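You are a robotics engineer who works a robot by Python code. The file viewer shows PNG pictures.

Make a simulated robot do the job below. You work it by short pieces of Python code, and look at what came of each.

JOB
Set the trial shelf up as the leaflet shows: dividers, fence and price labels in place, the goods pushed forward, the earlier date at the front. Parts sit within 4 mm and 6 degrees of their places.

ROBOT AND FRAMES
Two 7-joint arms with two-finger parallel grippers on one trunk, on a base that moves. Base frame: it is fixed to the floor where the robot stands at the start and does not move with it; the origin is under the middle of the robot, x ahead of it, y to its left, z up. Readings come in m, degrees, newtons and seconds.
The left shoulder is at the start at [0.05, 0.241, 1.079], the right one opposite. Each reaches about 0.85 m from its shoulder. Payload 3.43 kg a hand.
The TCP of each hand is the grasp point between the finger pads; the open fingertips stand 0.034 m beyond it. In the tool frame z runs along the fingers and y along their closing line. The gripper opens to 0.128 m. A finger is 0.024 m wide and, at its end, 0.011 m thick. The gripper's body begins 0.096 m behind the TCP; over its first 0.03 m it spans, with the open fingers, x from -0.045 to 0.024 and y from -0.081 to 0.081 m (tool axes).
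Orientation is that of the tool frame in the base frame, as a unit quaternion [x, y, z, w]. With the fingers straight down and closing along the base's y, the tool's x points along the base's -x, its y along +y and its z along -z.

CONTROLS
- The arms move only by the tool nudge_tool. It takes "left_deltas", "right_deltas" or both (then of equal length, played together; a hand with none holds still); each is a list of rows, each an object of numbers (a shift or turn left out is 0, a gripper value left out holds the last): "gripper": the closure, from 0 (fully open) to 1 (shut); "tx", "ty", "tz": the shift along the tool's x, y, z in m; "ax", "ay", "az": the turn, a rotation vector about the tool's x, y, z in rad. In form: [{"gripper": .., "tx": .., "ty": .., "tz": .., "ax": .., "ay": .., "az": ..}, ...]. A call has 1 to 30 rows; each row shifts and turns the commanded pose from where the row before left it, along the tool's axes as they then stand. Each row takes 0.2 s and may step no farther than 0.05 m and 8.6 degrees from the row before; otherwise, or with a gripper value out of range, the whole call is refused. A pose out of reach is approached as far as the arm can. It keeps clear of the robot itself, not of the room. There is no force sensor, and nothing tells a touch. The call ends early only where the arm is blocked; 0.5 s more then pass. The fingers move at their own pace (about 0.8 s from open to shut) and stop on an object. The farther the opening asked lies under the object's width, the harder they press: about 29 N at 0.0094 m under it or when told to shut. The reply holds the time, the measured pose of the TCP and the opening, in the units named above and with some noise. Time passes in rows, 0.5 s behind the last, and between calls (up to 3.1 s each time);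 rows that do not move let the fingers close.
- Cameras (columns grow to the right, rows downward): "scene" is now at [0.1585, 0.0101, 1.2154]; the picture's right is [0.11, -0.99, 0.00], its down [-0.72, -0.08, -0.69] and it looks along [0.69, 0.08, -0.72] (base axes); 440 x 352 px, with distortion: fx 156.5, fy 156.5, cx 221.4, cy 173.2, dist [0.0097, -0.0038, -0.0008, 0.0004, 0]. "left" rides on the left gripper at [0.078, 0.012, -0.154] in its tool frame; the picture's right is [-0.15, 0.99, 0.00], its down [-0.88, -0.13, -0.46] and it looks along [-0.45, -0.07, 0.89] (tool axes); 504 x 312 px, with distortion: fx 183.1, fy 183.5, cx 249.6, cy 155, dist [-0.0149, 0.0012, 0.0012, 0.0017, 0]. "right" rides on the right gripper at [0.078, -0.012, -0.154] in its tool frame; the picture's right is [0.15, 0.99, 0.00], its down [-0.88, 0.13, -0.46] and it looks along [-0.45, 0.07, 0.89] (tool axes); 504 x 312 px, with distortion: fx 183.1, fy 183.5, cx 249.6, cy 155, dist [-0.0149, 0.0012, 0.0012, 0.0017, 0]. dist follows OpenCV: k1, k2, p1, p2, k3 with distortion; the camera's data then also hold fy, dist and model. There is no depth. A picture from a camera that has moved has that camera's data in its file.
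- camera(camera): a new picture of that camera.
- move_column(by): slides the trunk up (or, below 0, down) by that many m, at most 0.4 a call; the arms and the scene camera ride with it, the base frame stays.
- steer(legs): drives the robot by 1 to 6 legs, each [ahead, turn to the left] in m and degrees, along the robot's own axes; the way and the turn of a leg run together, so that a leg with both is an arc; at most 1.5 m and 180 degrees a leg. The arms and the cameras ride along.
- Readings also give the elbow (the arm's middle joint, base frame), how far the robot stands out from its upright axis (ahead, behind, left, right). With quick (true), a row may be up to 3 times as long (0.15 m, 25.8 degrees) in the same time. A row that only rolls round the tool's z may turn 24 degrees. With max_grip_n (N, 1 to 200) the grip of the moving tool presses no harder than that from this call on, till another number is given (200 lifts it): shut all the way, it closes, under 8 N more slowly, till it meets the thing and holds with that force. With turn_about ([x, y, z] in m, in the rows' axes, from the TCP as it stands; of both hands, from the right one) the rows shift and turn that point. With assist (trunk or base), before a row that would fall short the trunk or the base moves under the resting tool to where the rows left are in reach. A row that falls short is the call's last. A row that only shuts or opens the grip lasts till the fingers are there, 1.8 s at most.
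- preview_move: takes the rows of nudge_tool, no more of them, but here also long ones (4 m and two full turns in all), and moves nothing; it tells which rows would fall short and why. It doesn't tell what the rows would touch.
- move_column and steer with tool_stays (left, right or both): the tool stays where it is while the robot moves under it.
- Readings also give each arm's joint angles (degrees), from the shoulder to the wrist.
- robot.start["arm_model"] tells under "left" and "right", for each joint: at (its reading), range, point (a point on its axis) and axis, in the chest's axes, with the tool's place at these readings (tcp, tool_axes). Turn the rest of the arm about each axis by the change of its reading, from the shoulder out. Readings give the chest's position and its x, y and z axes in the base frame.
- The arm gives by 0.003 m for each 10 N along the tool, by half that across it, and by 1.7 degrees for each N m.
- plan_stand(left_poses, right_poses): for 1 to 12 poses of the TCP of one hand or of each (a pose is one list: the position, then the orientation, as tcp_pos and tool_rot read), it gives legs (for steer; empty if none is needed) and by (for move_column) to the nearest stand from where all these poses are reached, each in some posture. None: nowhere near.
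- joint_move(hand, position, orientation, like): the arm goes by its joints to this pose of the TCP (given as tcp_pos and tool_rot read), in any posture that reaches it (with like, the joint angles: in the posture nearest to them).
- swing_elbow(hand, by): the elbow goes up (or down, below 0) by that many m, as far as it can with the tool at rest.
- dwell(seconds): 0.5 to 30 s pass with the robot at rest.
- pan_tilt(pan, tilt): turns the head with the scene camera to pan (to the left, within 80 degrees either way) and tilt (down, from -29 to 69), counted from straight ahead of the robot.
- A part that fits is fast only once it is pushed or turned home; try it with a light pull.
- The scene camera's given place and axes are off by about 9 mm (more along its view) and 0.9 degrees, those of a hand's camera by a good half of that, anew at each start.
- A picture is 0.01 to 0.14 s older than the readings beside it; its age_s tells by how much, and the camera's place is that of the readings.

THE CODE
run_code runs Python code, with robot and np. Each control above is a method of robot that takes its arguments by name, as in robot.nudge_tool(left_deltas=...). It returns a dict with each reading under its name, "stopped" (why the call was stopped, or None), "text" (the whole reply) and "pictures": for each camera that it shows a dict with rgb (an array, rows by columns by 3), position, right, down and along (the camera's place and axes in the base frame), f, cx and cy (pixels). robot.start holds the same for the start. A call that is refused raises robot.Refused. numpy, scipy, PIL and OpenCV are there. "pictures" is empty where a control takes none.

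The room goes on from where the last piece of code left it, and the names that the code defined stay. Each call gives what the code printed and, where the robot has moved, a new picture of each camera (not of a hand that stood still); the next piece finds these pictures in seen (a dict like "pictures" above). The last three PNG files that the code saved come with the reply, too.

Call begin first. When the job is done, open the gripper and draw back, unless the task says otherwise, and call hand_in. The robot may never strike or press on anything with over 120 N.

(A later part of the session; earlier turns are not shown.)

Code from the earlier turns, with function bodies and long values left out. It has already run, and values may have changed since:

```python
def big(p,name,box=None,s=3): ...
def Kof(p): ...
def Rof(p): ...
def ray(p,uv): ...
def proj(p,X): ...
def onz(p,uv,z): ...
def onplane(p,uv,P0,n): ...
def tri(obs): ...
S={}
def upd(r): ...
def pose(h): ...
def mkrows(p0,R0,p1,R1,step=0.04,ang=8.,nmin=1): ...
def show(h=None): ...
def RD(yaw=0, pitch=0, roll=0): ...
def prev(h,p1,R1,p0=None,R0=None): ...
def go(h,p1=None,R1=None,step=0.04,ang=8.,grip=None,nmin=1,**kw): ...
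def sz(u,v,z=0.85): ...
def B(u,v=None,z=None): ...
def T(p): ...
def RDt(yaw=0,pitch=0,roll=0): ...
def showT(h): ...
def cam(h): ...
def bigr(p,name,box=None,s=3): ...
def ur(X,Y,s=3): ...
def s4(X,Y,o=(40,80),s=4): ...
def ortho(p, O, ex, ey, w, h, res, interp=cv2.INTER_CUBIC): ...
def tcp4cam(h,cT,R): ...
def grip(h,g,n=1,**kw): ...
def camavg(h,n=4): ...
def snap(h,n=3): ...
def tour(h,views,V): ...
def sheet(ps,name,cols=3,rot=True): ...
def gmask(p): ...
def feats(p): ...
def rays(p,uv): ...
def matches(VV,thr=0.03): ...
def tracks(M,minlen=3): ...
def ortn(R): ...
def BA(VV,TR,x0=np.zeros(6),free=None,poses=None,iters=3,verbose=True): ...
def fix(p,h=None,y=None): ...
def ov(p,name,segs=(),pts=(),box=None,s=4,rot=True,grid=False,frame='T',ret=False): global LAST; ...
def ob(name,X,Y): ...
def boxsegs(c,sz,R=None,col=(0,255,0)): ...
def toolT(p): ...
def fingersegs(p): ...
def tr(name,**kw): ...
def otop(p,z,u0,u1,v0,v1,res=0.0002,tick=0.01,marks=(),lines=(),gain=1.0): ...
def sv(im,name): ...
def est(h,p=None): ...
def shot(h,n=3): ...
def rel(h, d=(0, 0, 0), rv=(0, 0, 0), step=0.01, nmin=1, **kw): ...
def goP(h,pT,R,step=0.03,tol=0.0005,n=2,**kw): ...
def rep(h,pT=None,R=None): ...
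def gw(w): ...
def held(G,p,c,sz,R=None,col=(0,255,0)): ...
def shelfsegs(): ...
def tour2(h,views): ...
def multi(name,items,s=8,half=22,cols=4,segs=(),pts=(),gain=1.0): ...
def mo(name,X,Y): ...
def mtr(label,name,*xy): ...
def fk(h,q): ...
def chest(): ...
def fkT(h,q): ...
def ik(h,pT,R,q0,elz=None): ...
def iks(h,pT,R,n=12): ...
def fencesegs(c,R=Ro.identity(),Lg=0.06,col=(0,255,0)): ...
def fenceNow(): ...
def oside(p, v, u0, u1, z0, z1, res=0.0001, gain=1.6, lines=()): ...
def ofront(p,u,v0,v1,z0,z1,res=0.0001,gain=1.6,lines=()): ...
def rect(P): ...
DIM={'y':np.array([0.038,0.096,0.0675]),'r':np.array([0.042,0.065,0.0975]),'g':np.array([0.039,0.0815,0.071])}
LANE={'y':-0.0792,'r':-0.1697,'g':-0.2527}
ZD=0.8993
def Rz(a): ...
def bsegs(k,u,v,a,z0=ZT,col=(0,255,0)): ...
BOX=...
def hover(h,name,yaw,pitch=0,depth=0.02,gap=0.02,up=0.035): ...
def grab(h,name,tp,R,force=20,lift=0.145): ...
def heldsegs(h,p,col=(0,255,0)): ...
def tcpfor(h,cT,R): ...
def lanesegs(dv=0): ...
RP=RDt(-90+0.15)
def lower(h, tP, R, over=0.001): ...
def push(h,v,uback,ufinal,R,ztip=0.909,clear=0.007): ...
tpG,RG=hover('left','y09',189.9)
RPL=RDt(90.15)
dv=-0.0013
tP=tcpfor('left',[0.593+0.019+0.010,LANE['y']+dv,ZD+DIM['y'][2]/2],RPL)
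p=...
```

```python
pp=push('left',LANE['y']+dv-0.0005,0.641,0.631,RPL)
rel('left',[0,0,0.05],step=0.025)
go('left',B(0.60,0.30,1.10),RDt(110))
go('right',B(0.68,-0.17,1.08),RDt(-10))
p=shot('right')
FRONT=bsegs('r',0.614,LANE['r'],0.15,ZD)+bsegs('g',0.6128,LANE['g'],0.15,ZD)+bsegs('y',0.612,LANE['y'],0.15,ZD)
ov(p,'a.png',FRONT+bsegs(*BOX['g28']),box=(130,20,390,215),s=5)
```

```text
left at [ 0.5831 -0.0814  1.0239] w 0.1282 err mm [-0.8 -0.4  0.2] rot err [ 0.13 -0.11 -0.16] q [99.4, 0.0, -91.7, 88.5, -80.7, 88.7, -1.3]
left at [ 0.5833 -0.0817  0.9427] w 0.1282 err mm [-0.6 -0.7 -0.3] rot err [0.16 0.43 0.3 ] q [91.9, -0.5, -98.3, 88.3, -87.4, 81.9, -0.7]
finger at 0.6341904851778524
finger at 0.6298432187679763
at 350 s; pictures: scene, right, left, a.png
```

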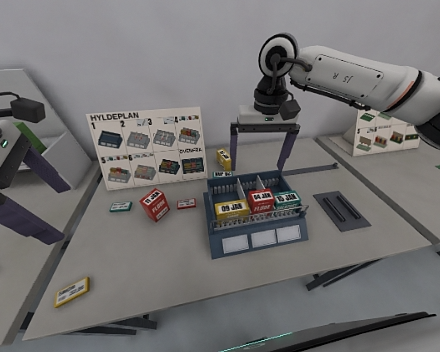

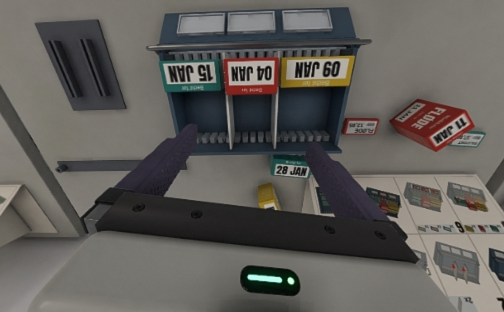

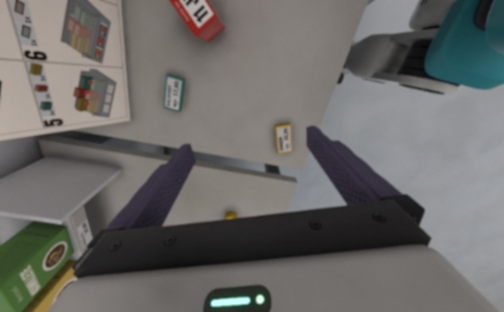

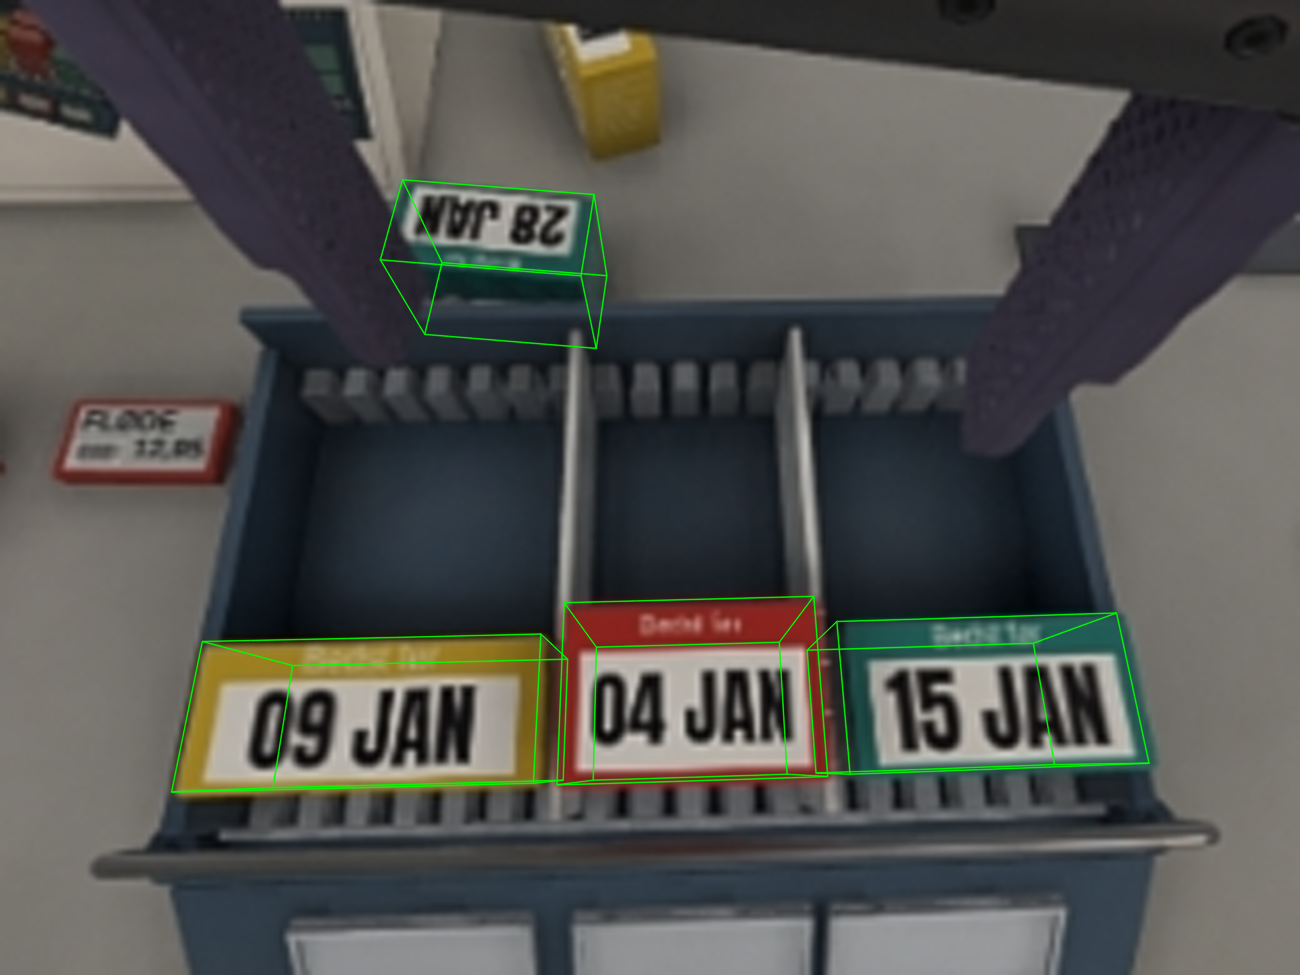

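```python
tpG,RG=hover('right','g28',-96,depth=0.02,gap=0.016)
```

```text
every row is in reach
right at [ 0.7969 -0.0898  0.9701] w 0.0545 err mm [0.4 0.7 0.1] rot err [-0.37 -0.37  0.34] q [89.9, 8.4, -91.1, 49.8, -89.8, 89.0, -43.3]
at 355 s; pictures: scene, right, a.png
```

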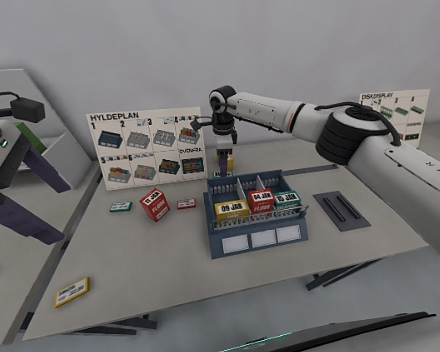

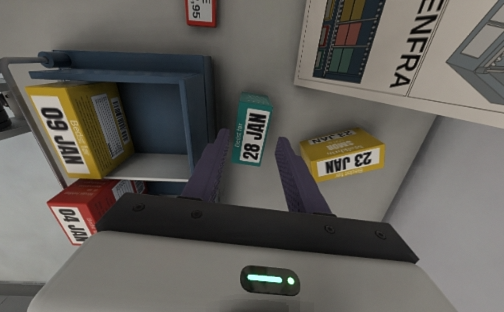

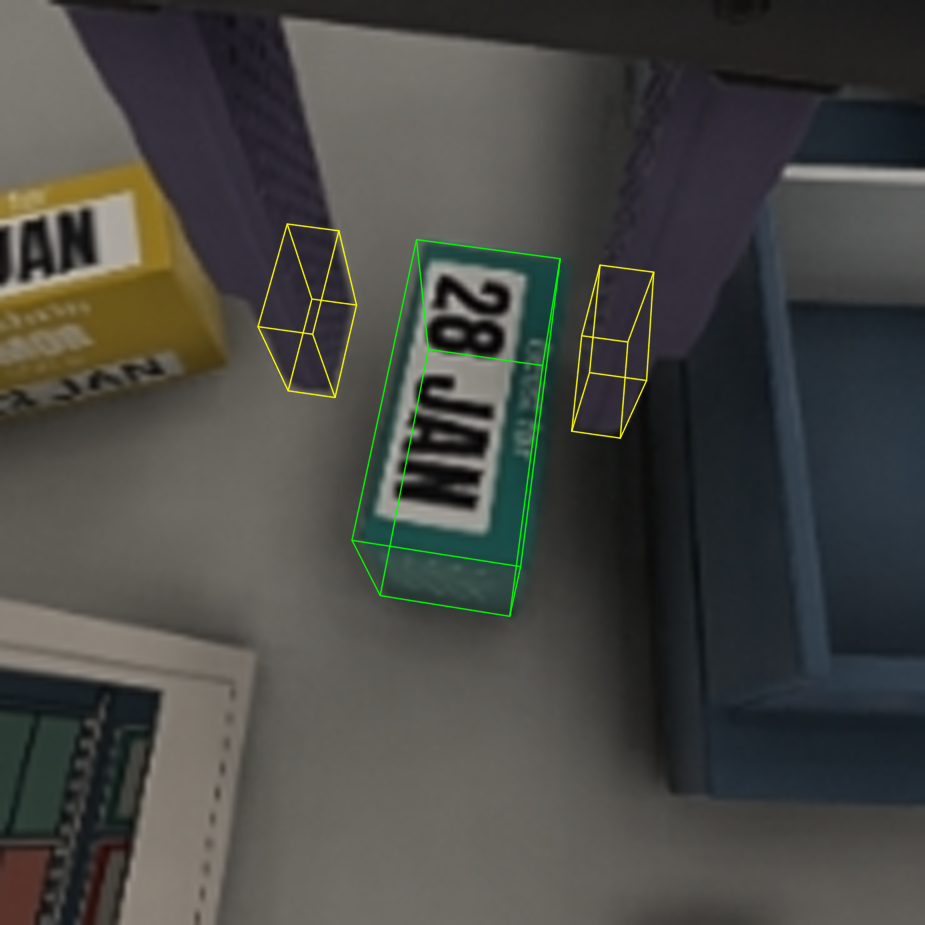

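```python
BOX['g28']=('g',0.7952,-0.0903,174.0);tpG=tpG+[-0.0013,0.0002,0]
grab('right','g28',tpG,RG,lift=0.165)
RP2=RDt(-270+0.15)
tP=tcpfor('right',[0.632+0.018+0.0195,LANE['g'],ZD+0.0355],RP2);print(tP)
go('right',B(0.72,-0.22,1.10),RDt(-180),step=0.03,ang=6)
print(prev('right',B(tP[0],tP[1],1.10),RP2))
go('right',B(tP[0],tP[1],1.10),RP2,step=0.03,ang=6)
goP('right',tP+[0,0,0.078],RP2,step=0.015)
p=shot('right');ov(p,'a.png',heldsegs('right',p)+lanesegs()+FRONT[12:24],box=(160,30,345,215),s=5)
```

```text
right at [ 0.797  -0.09    0.9352] w 0.0545 err mm [1.8 0.3 0.2] rot err [ 0.3   0.09 -0.21] q [86.5, 8.3, -91.9, 49.0, -90.8, 85.8, -43.4]
width 0.0396
in hand [-0.0008  0.      0.0497]
width 0.0396
[ 0.6695 -0.2535  0.9845]
every row is in reach
off by [-0.0009  0.0003  0.0036] 0.720570196892014
right at [ 0.6696 -0.2539  1.0629] w 0.0396 err mm [ 0.1 -0.3  0.3] rot err [ 0.13 -0.36  0.04] q [107.4, 48.7, -97.2, 97.9, -78.0, 94.1, 138.3]
at 370 s; pictures: scene, right, a.png
```

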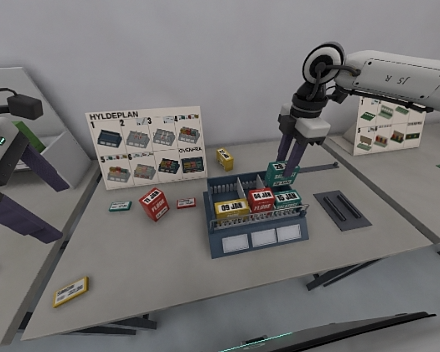

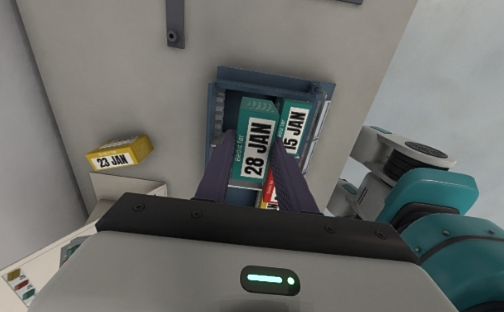

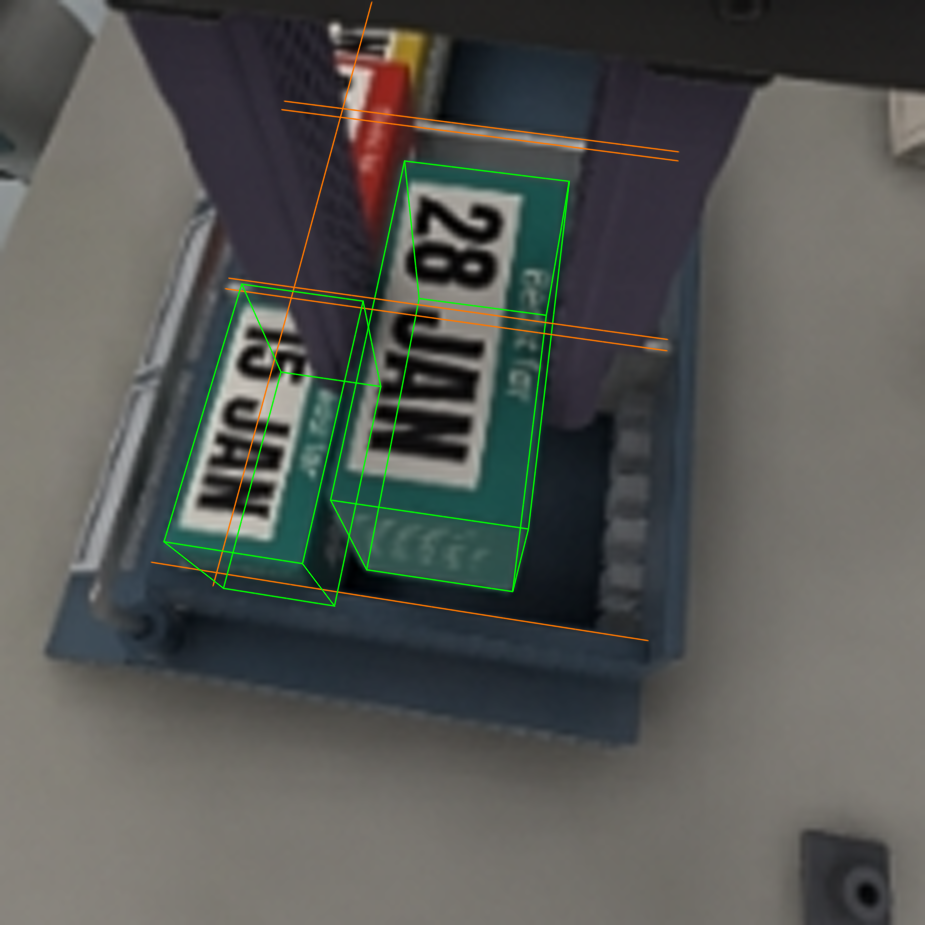

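```python
if lower('right',tP,RP2):
    print(grip('right',gw(0.0396+0.006),2))
    rel('right',[0,0,0.04],step=0.008)
    p=shot('right');ov(p,'a.png',bsegs('g',0.6695,LANE['g'],0.15,ZD)+FRONT[12:24]+lanesegs(),box=(160,30,345,215),s=5)
```

```text
dz 0.052 err [-0.2  0.4 -0.8]
dz 0.04 err [-0.8 -0.7  1.2]
dz 0.02 err [ 0.9  1.  -0.8]
dz 0.004 err [-0.9 -0.1  0.5]
dz -0.001 err [-0.1  1.4  2.2]
0.0456
at 379 s; pictures: scene, right, a.png
```

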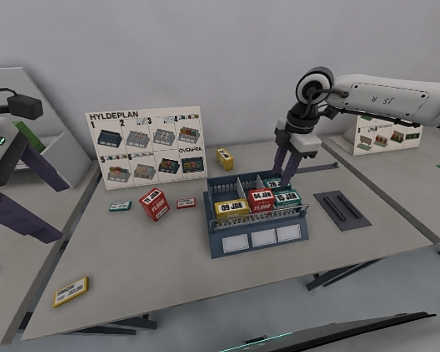

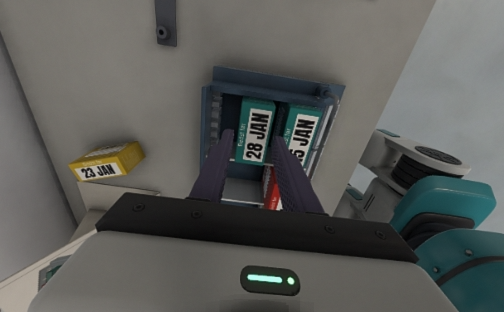

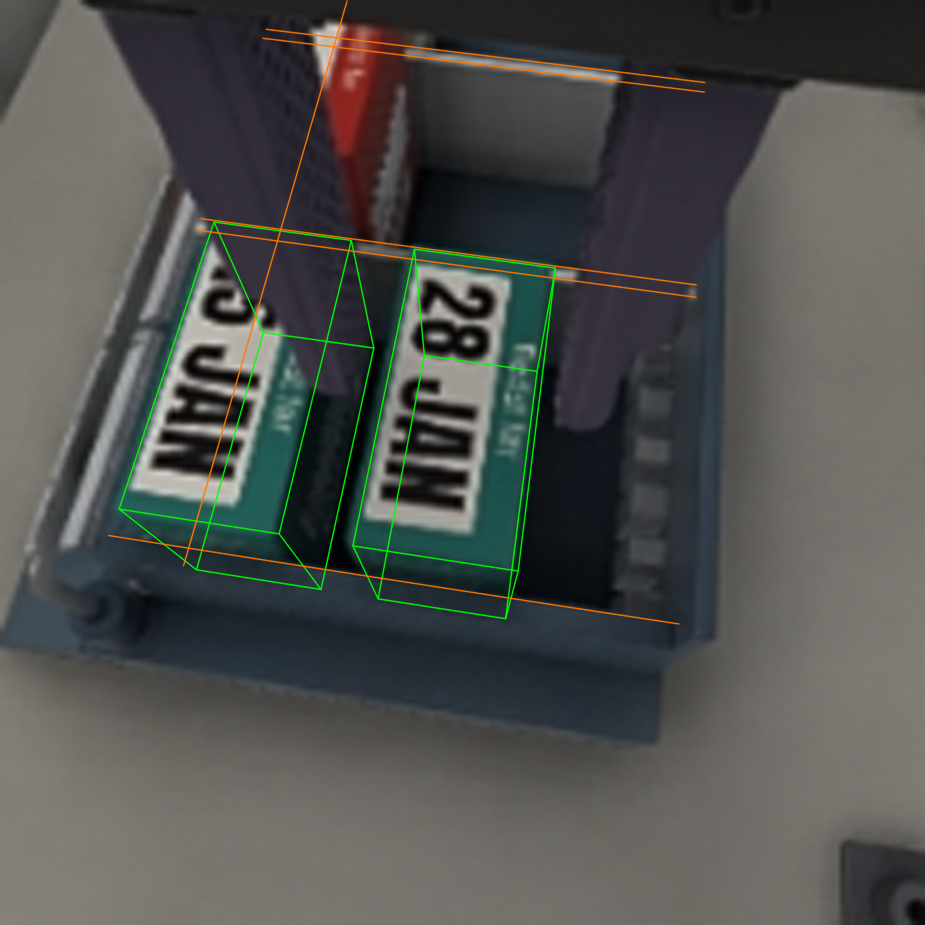

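```python
def push(h,v,uback,ufinal,R,ztip=0.909,clear=0.005):
    grip(h,0);w=S[h+'_grip_width']
    z=T(est(h)[0])[2];u0=uback+clear-w/2
    goP(h,[u0,v,z],R,step=0.015,n=2,tol=0.0006)
    for zz in np.linspace(z,ztip+0.034,4)[1:]:
        tp=T(est(h)[0]);d=np.array([u0,v,zz])-tp;d[:2]*=0.4
        rel(h,d,step=0.008);tp=T(est(h)[0]);print('down',((tp-[u0,v,zz])*1000).round(1))
        if tp[2]-zz>0.004: print('LAG');rel(h,[0,0,0.03]);return None
    d=ufinal-w/2-tp[0]
    rel(h,[d+0.003,0,0],step=0.0025);tp=T(est(h)[0]);print('finger at',tp[0]+w/2)
    d=ufinal-0.0012-w/2-tp[0]
    rel(h,[d,0,0],step=0.001);tp=T(est(h)[0]);print('finger at',tp[0]+w/2)
    p=shot(h)
    rel(h,[0.006,0,0],step=0.003);rel(h,[0,0,z-tp[2]],step=0.02)
    return p
pp=push('right',LANE['g'],0.6885,0.593+2*0.039,RP2)
go('right',B(0.64,LANE['g'],1.07),RP2)
BACK=bsegs('g',0.6518,LANE['g'],0.15,ZD)+bsegs('r',0.656,LANE['r'],0.15,ZD)+bsegs('y',0.650,LANE['y'],0.15,ZD)
p=shot('right');ov(p,'a.png',BACK[:12]+FRONT[12:24]+lanesegs(),box=(160,30,345,215),s=5)
```

```text
right at [ 0.6288 -0.2524  1.0244] w 0.1278 err mm [-0.8  0.3  0.3] rot err [-0.13 -0.03 -0.  ] q [104.3, 54.0, -98.7, 109.5, -81.3, 90.0, 144.3]
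down [-1.3 -0.1  0.1]
down [-0.5 -0.4 -0.4]
down [ 0.  -0.8  0.2]
finger at 0.6735538082536439
finger at 0.6737469187170397
at 391 s; pictures: scene, right, a.png
```

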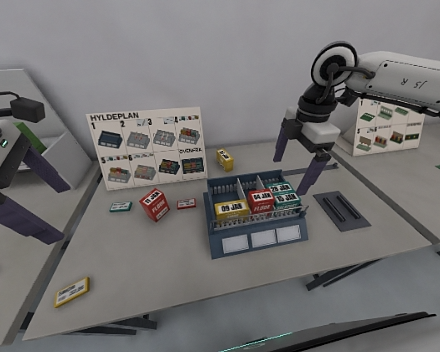

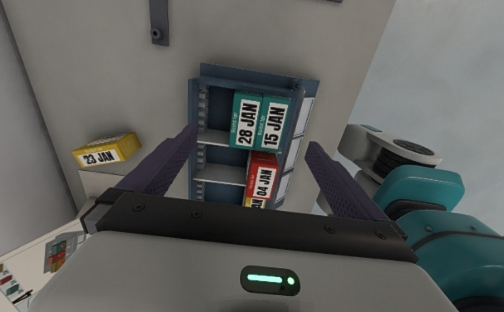

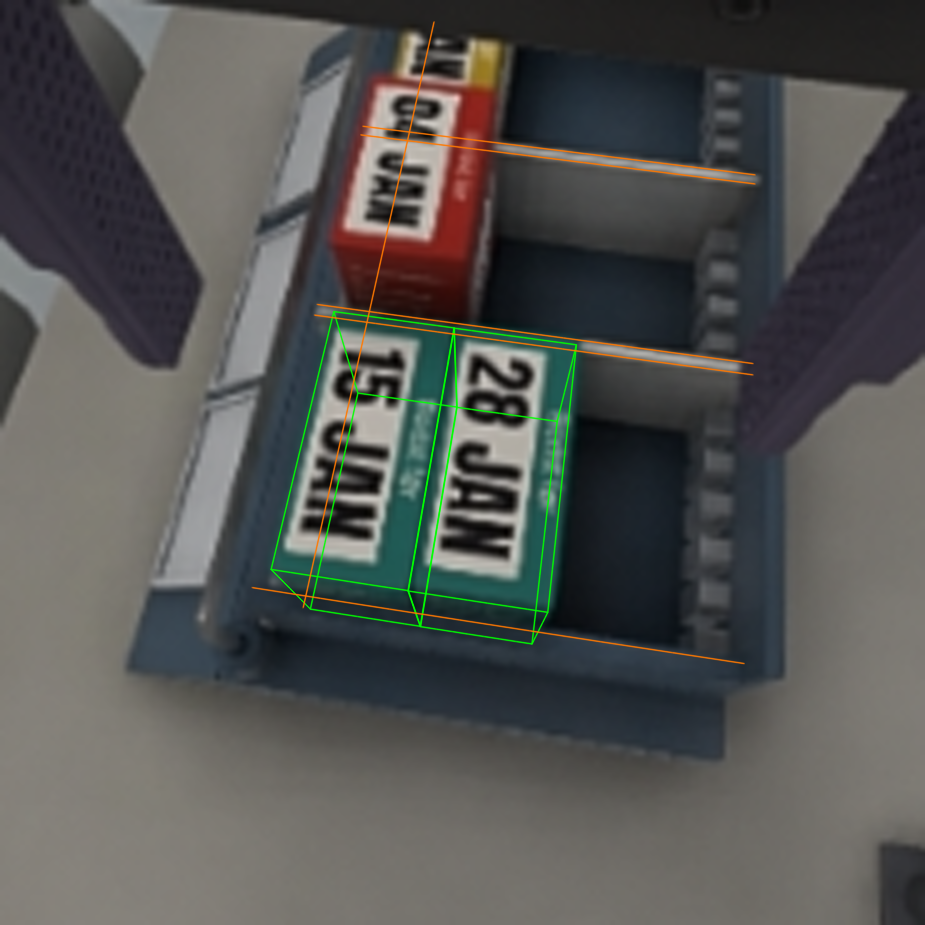

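```python
go('right',B(0.66,-0.45,1.10),RDt(-160))
for pi in (0,-8,-12,-16):
    R=RDt(90,pi);tp=np.array([0.672,-0.171,0.975])-0.034*T(R.apply([0,0,1]))
    q,e,m=ik('left',tp,R,S['left_joint angles']);print(pi,q.round(0),round(e,2),round(m),prev('left',B(tp),R)[:80])
tpG,RG=hover('left','r11',137,pitch=-12,depth=0.022)
```

```text
off by [ 0.0005 -0.0029 -0.0021] 0.5196655878738574
0 [ 95. -23. -90.  42. -86.  91. -25.] 2.79 0 left hand would fall short: row 10 (row 10: the arm would meet the robot's body;
-8 [ 97. -15. -94.  53. -78.  82. -22.] 0.01 8 every row is in reach
-12 [ 96. -11. -93.  59. -78.  78. -21.] 0.01 12 every row is in reach
-16 [ 95.  -7. -92.  64. -79.  74. -20.] 0.01 16 every row is in reach
every row is in reach
off by [-0.0006 -0.0031  0.0005] 0.4286528519010764
off by [ 0.0014  0.0026 -0.0008] 0.635695926241145
left at [0.7041 0.1676 0.9942] w 0.0614 err mm [0.1 0.1 0.4] rot err [ 0.11 -0.09  0.01] q [93.3, 44.5, -91.4, 100.8, -90.6, 78.9, 14.0]
at 398 s; pictures: scene, right, left, a.png
```

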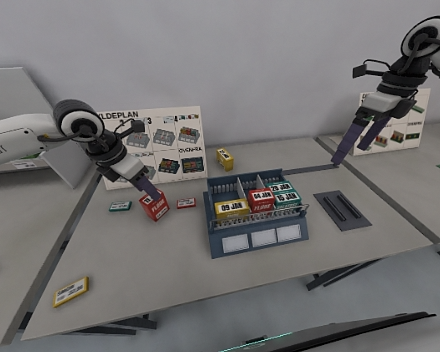

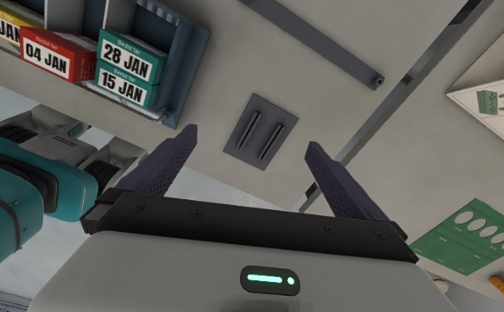

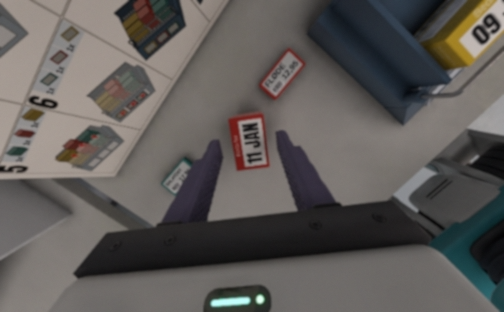

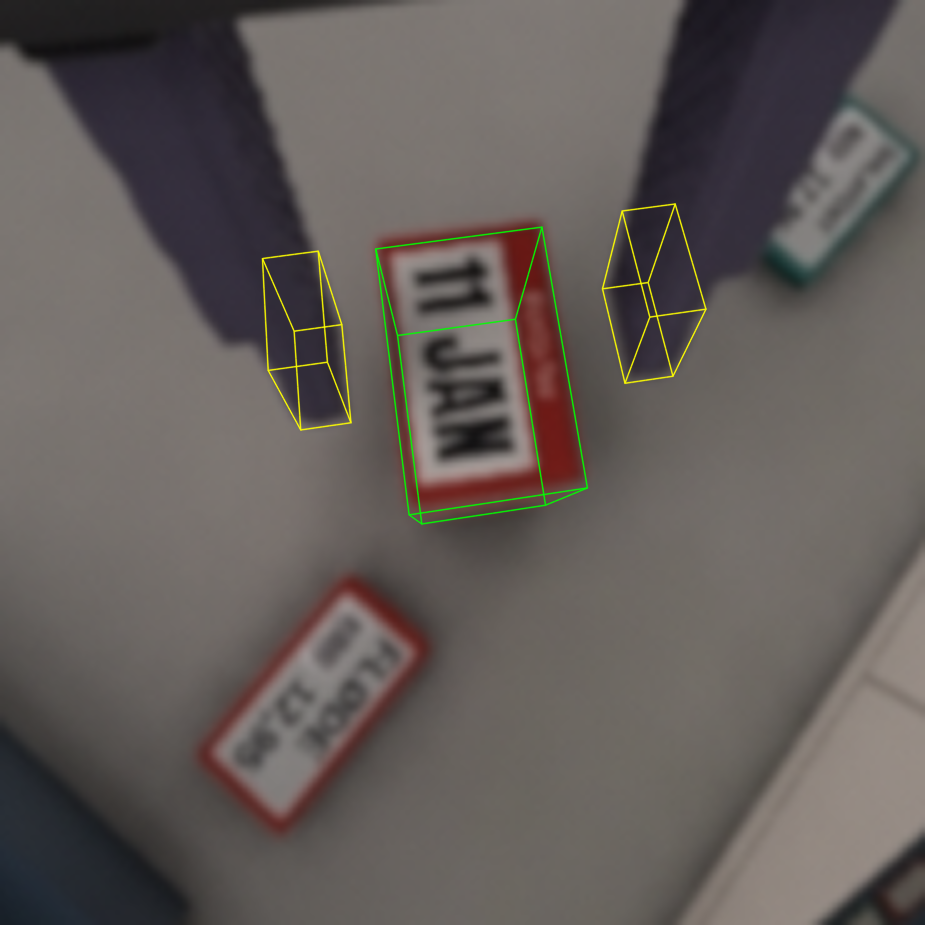

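```python
DIM['r']=np.array([0.0425,0.066,0.0978]);DIM['g']=np.array([0.040,0.0812,0.071])
k,u,v,a=BOX['r11'];BOX['r11']=(k,u-0.0012,v+0.0012,a);tpG=tpG+[-0.0012,0.0012,0]
grab('left','r11',tpG,RG,lift=0.16)
RPL2=RDt(90.15,-12)
uR=0.6355+0.017+0.0212
tP=tcpfor('left',[uR,LANE['r']+dv,ZD+DIM['r'][2]/2],RPL2);print(tP)
print(prev('left',B(tP[0],tP[1],1.12),RPL2))
go('left',B(tP[0]+0.004,tP[1],1.12),RPL2,step=0.03,ang=6)
goP('left',tP+[0,0,0.078],RPL2,step=0.015)
p=shot('left');ov(p,'a.png',heldsegs('left',p)+lanesegs(dv),box=(160,30,345,215),s=5)
pr=shot('right');ov(pr,'b.png',heldsegs('left',p)+lanesegs(),box=(0,0,200,150),s=5)
```

```text
off by [-0.0011  0.0021 -0.0019] 0.2687374060973931
left at [0.7035 0.1691 0.9595] w 0.0614 err mm [0.7 0.4 0.7] rot err [-0.22  0.37  0.1 ] q [89.5, 44.6, -92.7, 100.5, -93.3, 75.5, 13.7]
width 0.0421
in hand [-0.0051  0.      0.0603]
width 0.0421
[ 0.6737 -0.1634  1.0082]
every row is in reach
left at [ 0.6743 -0.1633  1.0862] w 0.0421 err mm [ 0.6  0.1 -0. ] rot err [-0.01  0.02 -0.16] q [100.7, -12.4, -83.8, 53.5, -79.1, 88.1, -22.3]
at 408 s; pictures: scene, left, a.png, b.png
```

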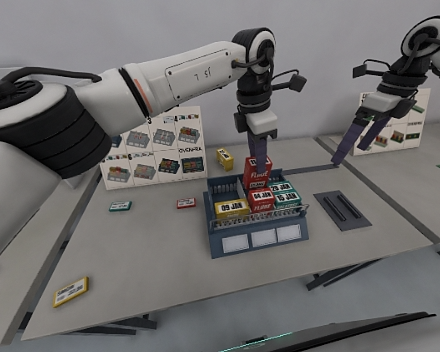

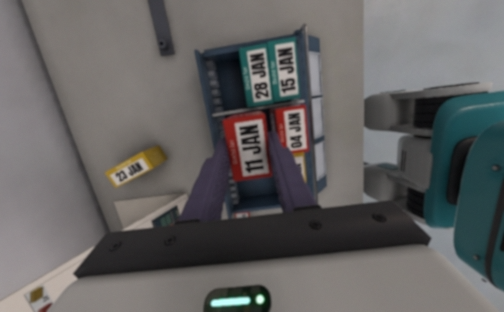

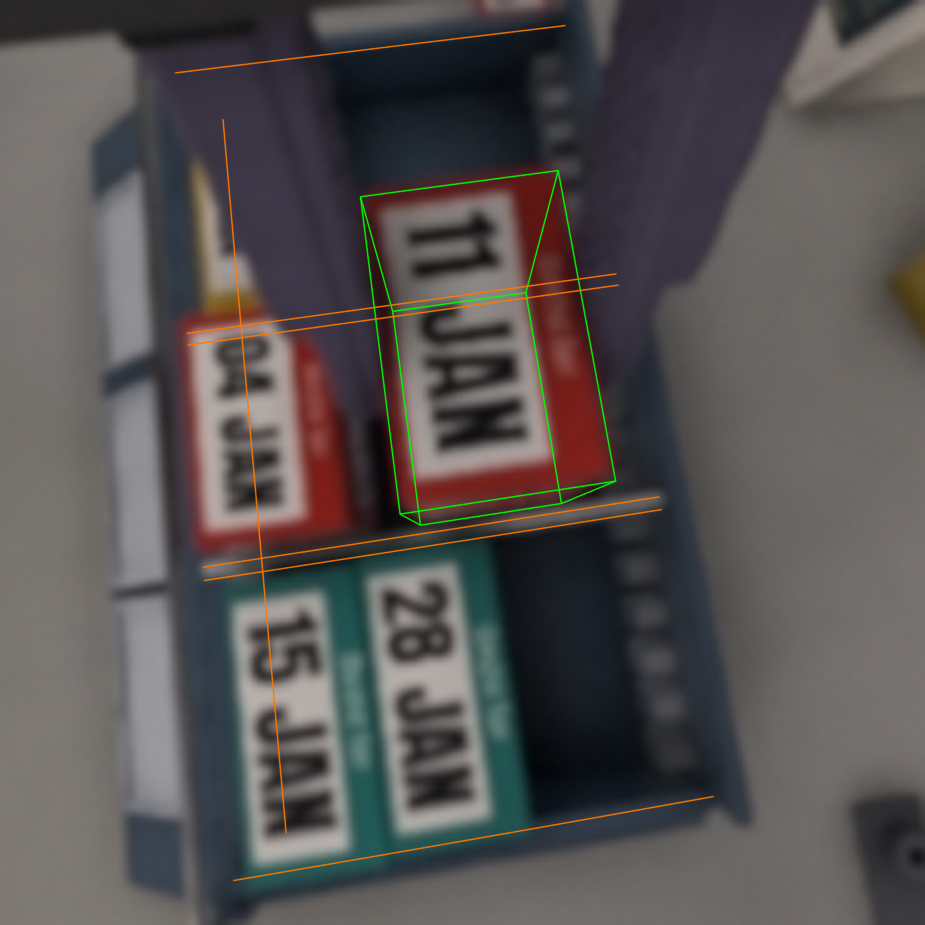

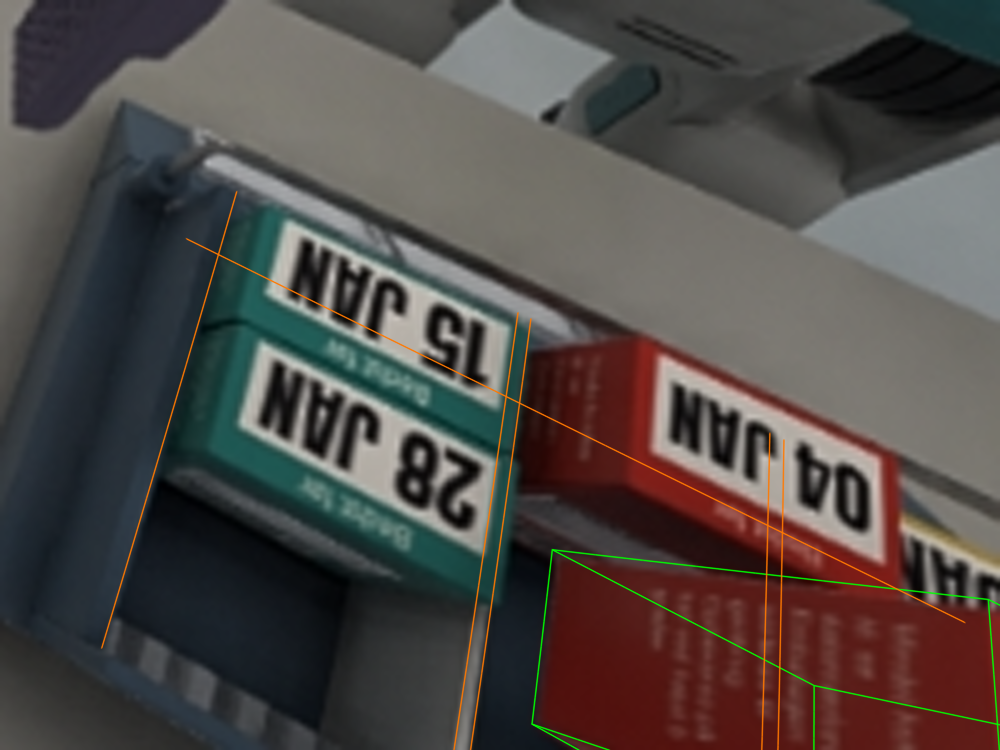

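```python
tP=tP+[0,-0.0003,0]
if lower('left',tP,RPL2):
    print(grip('left',gw(0.0421+0.006),2))
    rel('left',[0,0,0.045],step=0.008)
    p=shot('left');ov(p,'a.png',bsegs('r',uR,LANE['r']+dv,0.15,ZD)+lanesegs(dv),box=(160,30,345,215),s=5)
```

```text
dz 0.052 err [-2.3  0.1  0.5]
dz 0.04 err [-0.9  1.6 -0. ]
dz 0.02 err [0.3 0.1 0.8]
dz 0.004 err [-0.5  0.4 -0.3]
dz -0.001 err [-0.2  0.9  1.7]
0.0476
at 416 s; pictures: scene, left, a.png
```

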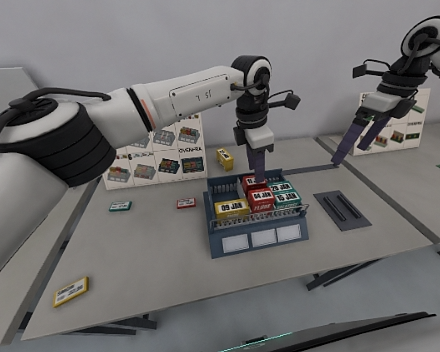

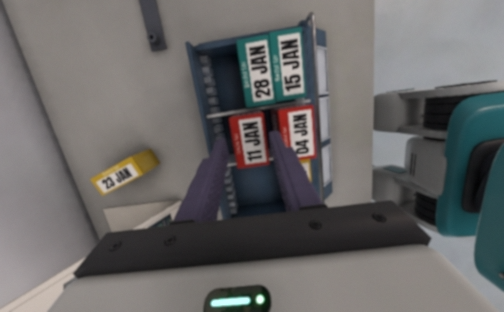

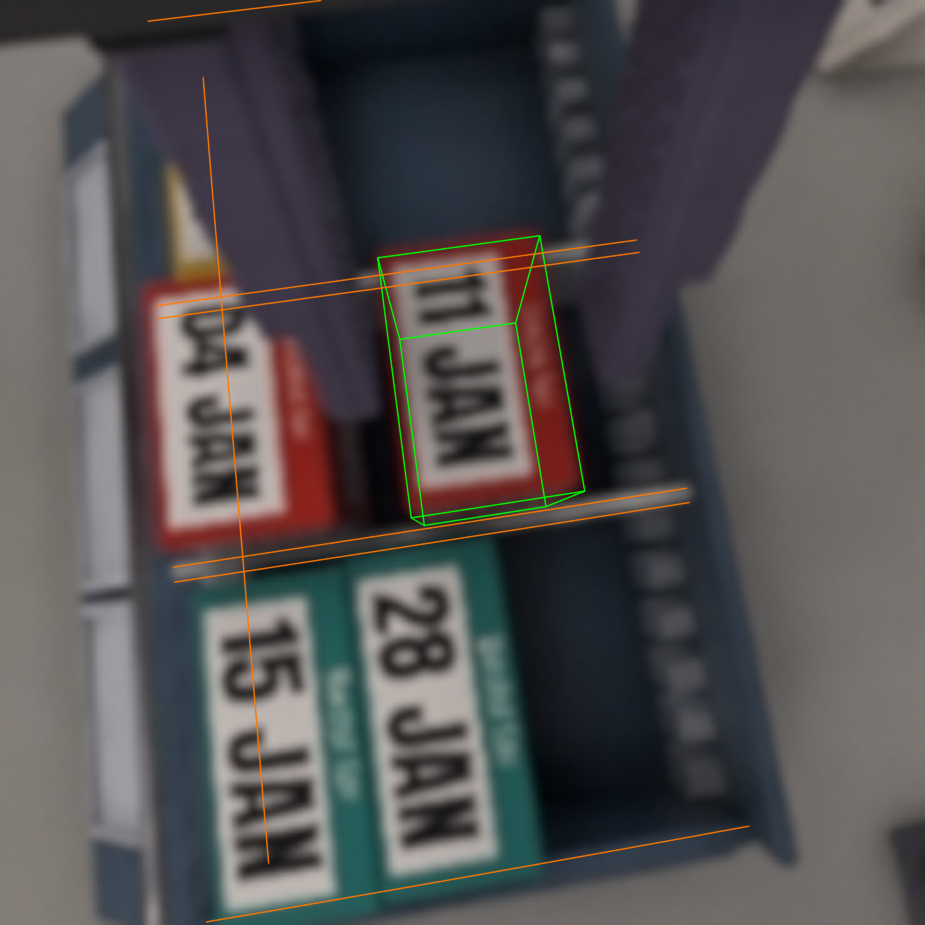

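```python
rel('left',[0,0,0.04],step=0.02)
go('left',B(0.60,0.30,1.10),RDt(90),grip=0)
go('right',B(0.66,-0.30,1.10),RP)
goP('right',[0.636,LANE['r'],1.05],RP)
p=shot('right')
sv(otop(p,ZD+DIM['r'][2],0.56,0.74,-0.23,-0.11,gain=1.3),'a.png')
```

```text
right at [ 0.6362 -0.1683  1.05  ] w 0.1277 err mm [0.2 1.4 0. ] rot err [ 0.09 -0.18 -0.04] q [101.1, 40.5, -89.9, 105.1, -80.1, 94.7, -25.5]
at 425 s; pictures: scene, right, left, a.png
```

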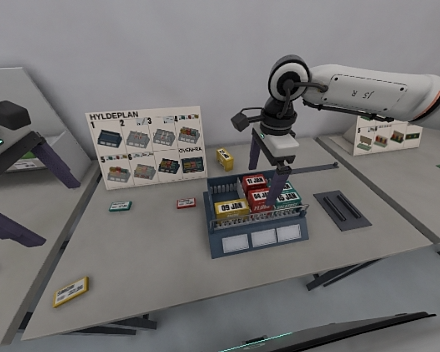

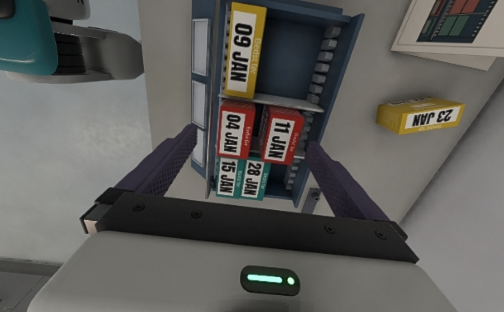

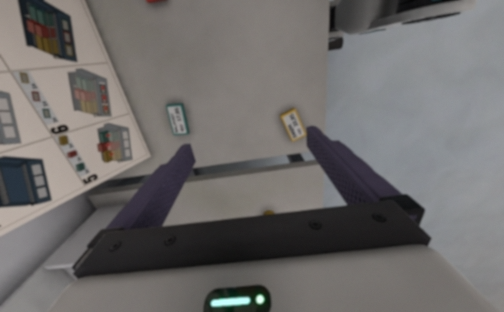

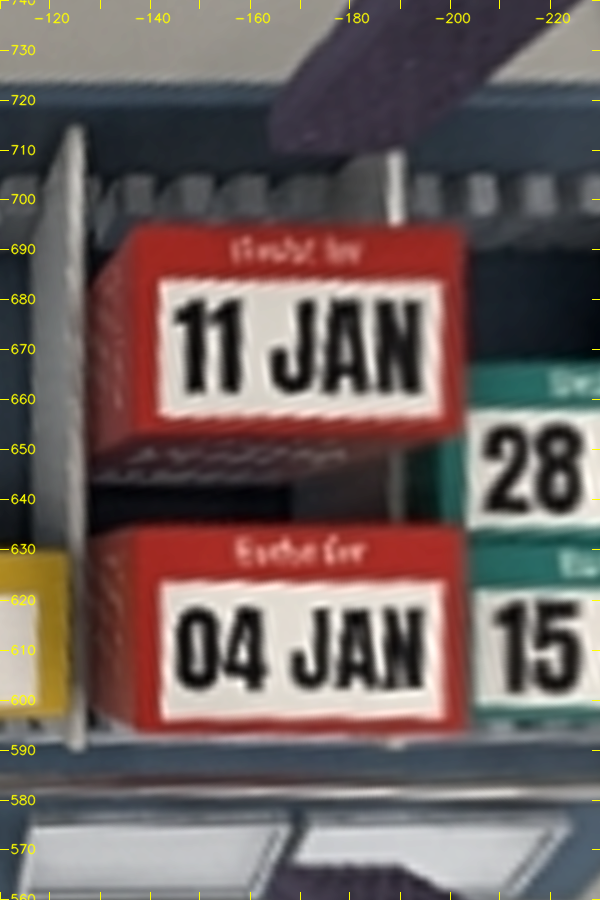

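```python
def push2(h,v,uback,ufinal,R,ztip=0.909,zmid=0.969):
    w=S[h+'_grip_width'];z=T(est(h)[0])[2];u0=uback+0.006-w/2
    goP(h,[u0,v,z],R,step=0.015,n=1,tol=0.0008)
    tp=T(est(h)[0]);rel(h,[0,0,zmid+0.034-tp[2]],step=0.008)
    u0=uback+0.0010-w/2
    tp=T(est(h)[0]);rel(h,[u0-tp[0],0,0],step=0.002);print('mid',T(est(h)[0])-[u0,v,0])
    for zz in np.linspace(zmid+0.034,ztip+0.034,4)[1:]:
        tp=T(est(h)[0]);d=np.array([u0,v,zz])-tp;d[:2]*=0.3
        rel(h,d,step=0.005);tp=T(est(h)[0]);print('down',((tp-[u0,v,zz])*1000).round(1))
        if tp[2]-zz>0.004: print('LAG');rel(h,[0,0,0.03]);return None
    d=ufinal-w/2-tp[0]
    rel(h,[d+0.003,0,0],step=0.0025);tp=T(est(h)[0]);print('finger at',tp[0]+w/2)
    d=ufinal-0.0008-w/2-tp[0]
    rel(h,[d,0,0],step=0.001);tp=T(est(h)[0]);print('finger at',tp[0]+w/2)
    p=shot(h)
    rel(h,[0.006,0,0],step=0.003);rel(h,[0,0,z-tp[2]],step=0.02)
    return p
pp=push2('right',-0.170,0.6945,0.6775,RP)
p=shot('right')
sv(otop(p,ZD+DIM['r'][2],0.56,0.74,-0.23,-0.11,gain=1.3),'a.png')
```

```text
right at [ 0.6365 -0.1703  1.0502] w 0.1277 err mm [-0.1 -0.3  0.2] rot err [ 0.01 -0.14  0.03] q [101.1, 40.6, -89.8, 104.9, -80.1, 94.8, -25.8]
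mid [-0.0006 -0.0002  1.0027]
down [0.5 0.4 0.6]
down [0.1 0.7 1. ]
down [-0.   0.4 -1.7]
finger at 0.6810468610528863
finger at 0.6772795761920514
at 438 s; pictures: scene, right, a.png
```

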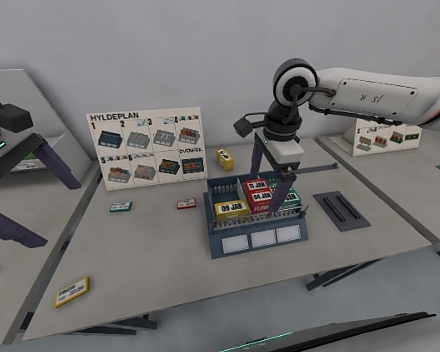

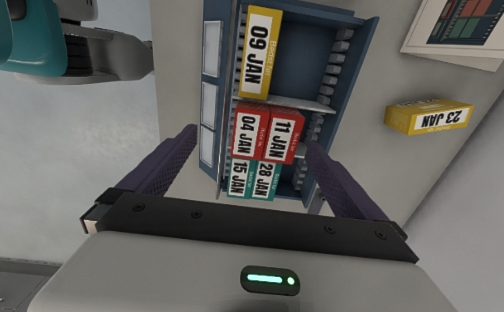

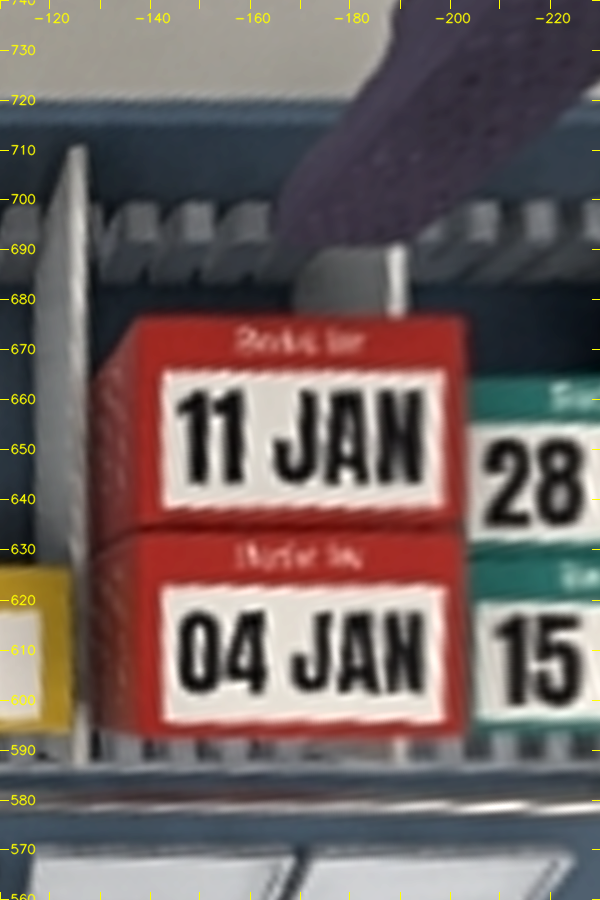

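```python
sv(otop(p,0.9175,0.86,1.0,-0.19,-0.06,gain=1.3),'a.png')
for pi in (-15,-20,-25,-30):
    R=RDt(-160,pi);tp=np.array([0.9295,-0.126,0.897])-0.034*T(R.apply([0,0,1]))
    q,e,m=ik('right',tp,R,S['right_joint angles']);print(pi,q.round(0),round(e,2),round(m))
    q,e,m=ik('right',tp+[0,0,0.12],R,S['right_joint angles']);print('  up',q.round(0),round(e,2),round(m))
    R=RDt(-90,pi);tp=np.array([0.668,-0.079,0.947])-0.034*T(R.apply([0,0,1]))
    q,e,m=ik('right',tp,R,S['right_joint angles']);print('  put',q.round(0),round(e,2),round(m))
```

```text
-15 [ 85.  -5. -89.   8. -90.  68.  -8.] 8.93 6
  up [ 96.  -5. -88.   8. -89.  79.  -8.] 9.23 6
  put [ 92.  35. -93.  98. -82.  74. -29.] 0.0 41
-20 [ 84.   4. -87.  25. -95.  65.   1.] 0.02 23
  up [ 95.   4. -88.  25. -90.  76.   1.] 0.02 23
  put [ 88.  39. -90.  99. -81.  72. -32.] 0.0 43
-25 [ 83.  12. -89.  42. -99.  60.  10.] 0.0 35
  up [ 95.  13. -89.  43. -92.  70.  10.] 0.0 36
  put [ 85.  42. -87. 100. -80.  70. -35.] 0.0 44
-30 [  81.   18.  -89.   52. -104.   54.   17.] 0.0 41
  up [ 94.  19. -89.  54. -97.  65.  16.] 0.0 42
  put [ 81.  45. -83. 100. -78.  67. -39.] 0.0 44
at 438 s; pictures: a.png
```

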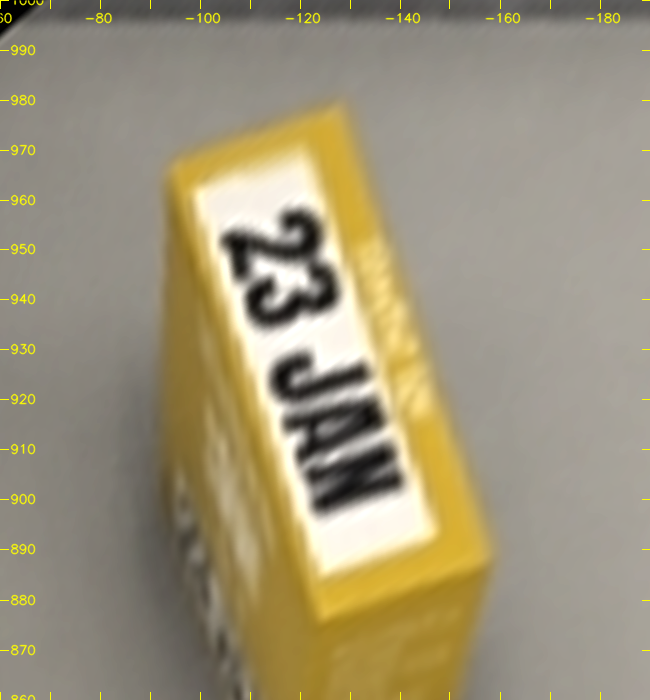

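```python
BOX['y23']=('y',0.928,-0.1262,-71.7)
go('right',B(0.70,-0.17,1.08),RDt(-125,-12))
tpG,RG=hover('right','y23',-161.7,pitch=-24,depth=0.021,gap=0.02)
```

```text
off by [ 0.0034 -0.0001 -0.0006] 0.3349051051272397
every row is in reach
right at [ 0.9149 -0.1304  0.9628] w 0.0584 err mm [0.  0.1 0.2] rot err [0.12 0.02 0.  ] q [87.4, 12.3, -91.9, 42.4, -94.9, 62.9, 12.6]
at 444 s; pictures: scene, right, a.png
```

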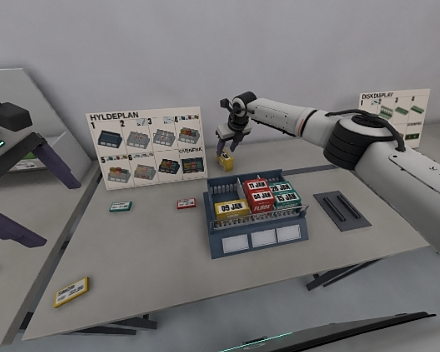

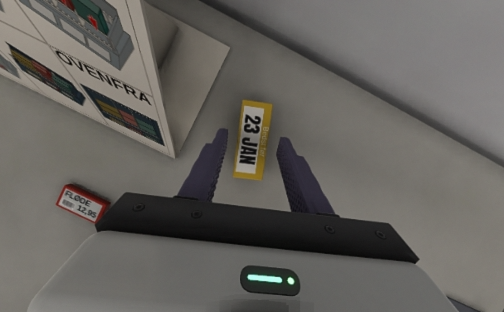

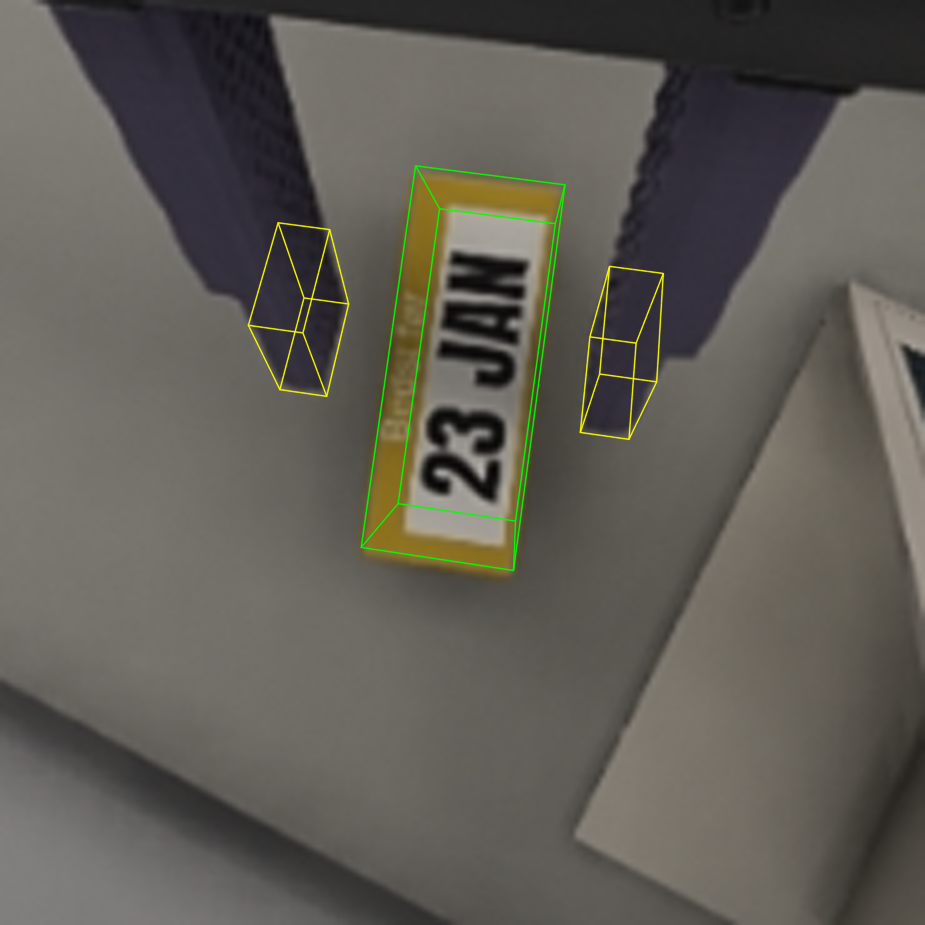

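```python
BOX['y23']=('y',0.9292,-0.1258,-71.7);tpG=tpG+np.array([0.95,0.314,0])*0.005
grab('right','y23',tpG,RG,lift=0.165,force=25)
RP3=RDt(-90+0.15,-24)
uY=0.631+0.018+0.019
tP=tcpfor('right',[uY,LANE['y'],ZD+DIM['y'][2]/2],RP3);print(tP)
print(prev('right',B(tP[0],tP[1],1.093),RP3))
go('right',B(tP[0]+0.004,tP[1],1.093),RP3,step=0.03,ang=6)
goP('right',tP+[0,0,0.078],RP3,step=0.015)
p=shot('right');ov(p,'a.png',heldsegs('right',p)+lanesegs(),box=(160,30,345,215),s=5)
```

```text
right at [ 0.9193 -0.1289  0.9272] w 0.0584 err mm [-0.3  0.1 -0.3] rot err [-0.33 -0.22 -0.16] q [84.1, 9.8, -92.5, 37.7, -95.6, 59.6, 11.0]
width 0.0378
in hand [-0.0083  0.      0.0439]
width 0.0378
[ 0.668  -0.0895  0.9765]
every row is in reach
right at [ 0.6676 -0.0897  1.0542] w 0.0378 err mm [-0.4 -0.2 -0.3] rot err [-0.02  0.02 -0.1 ] q [92.6, 39.9, -82.7, 98.4, -74.2, 78.1, -32.0]
at 455 s; pictures: scene, right, a.png
```

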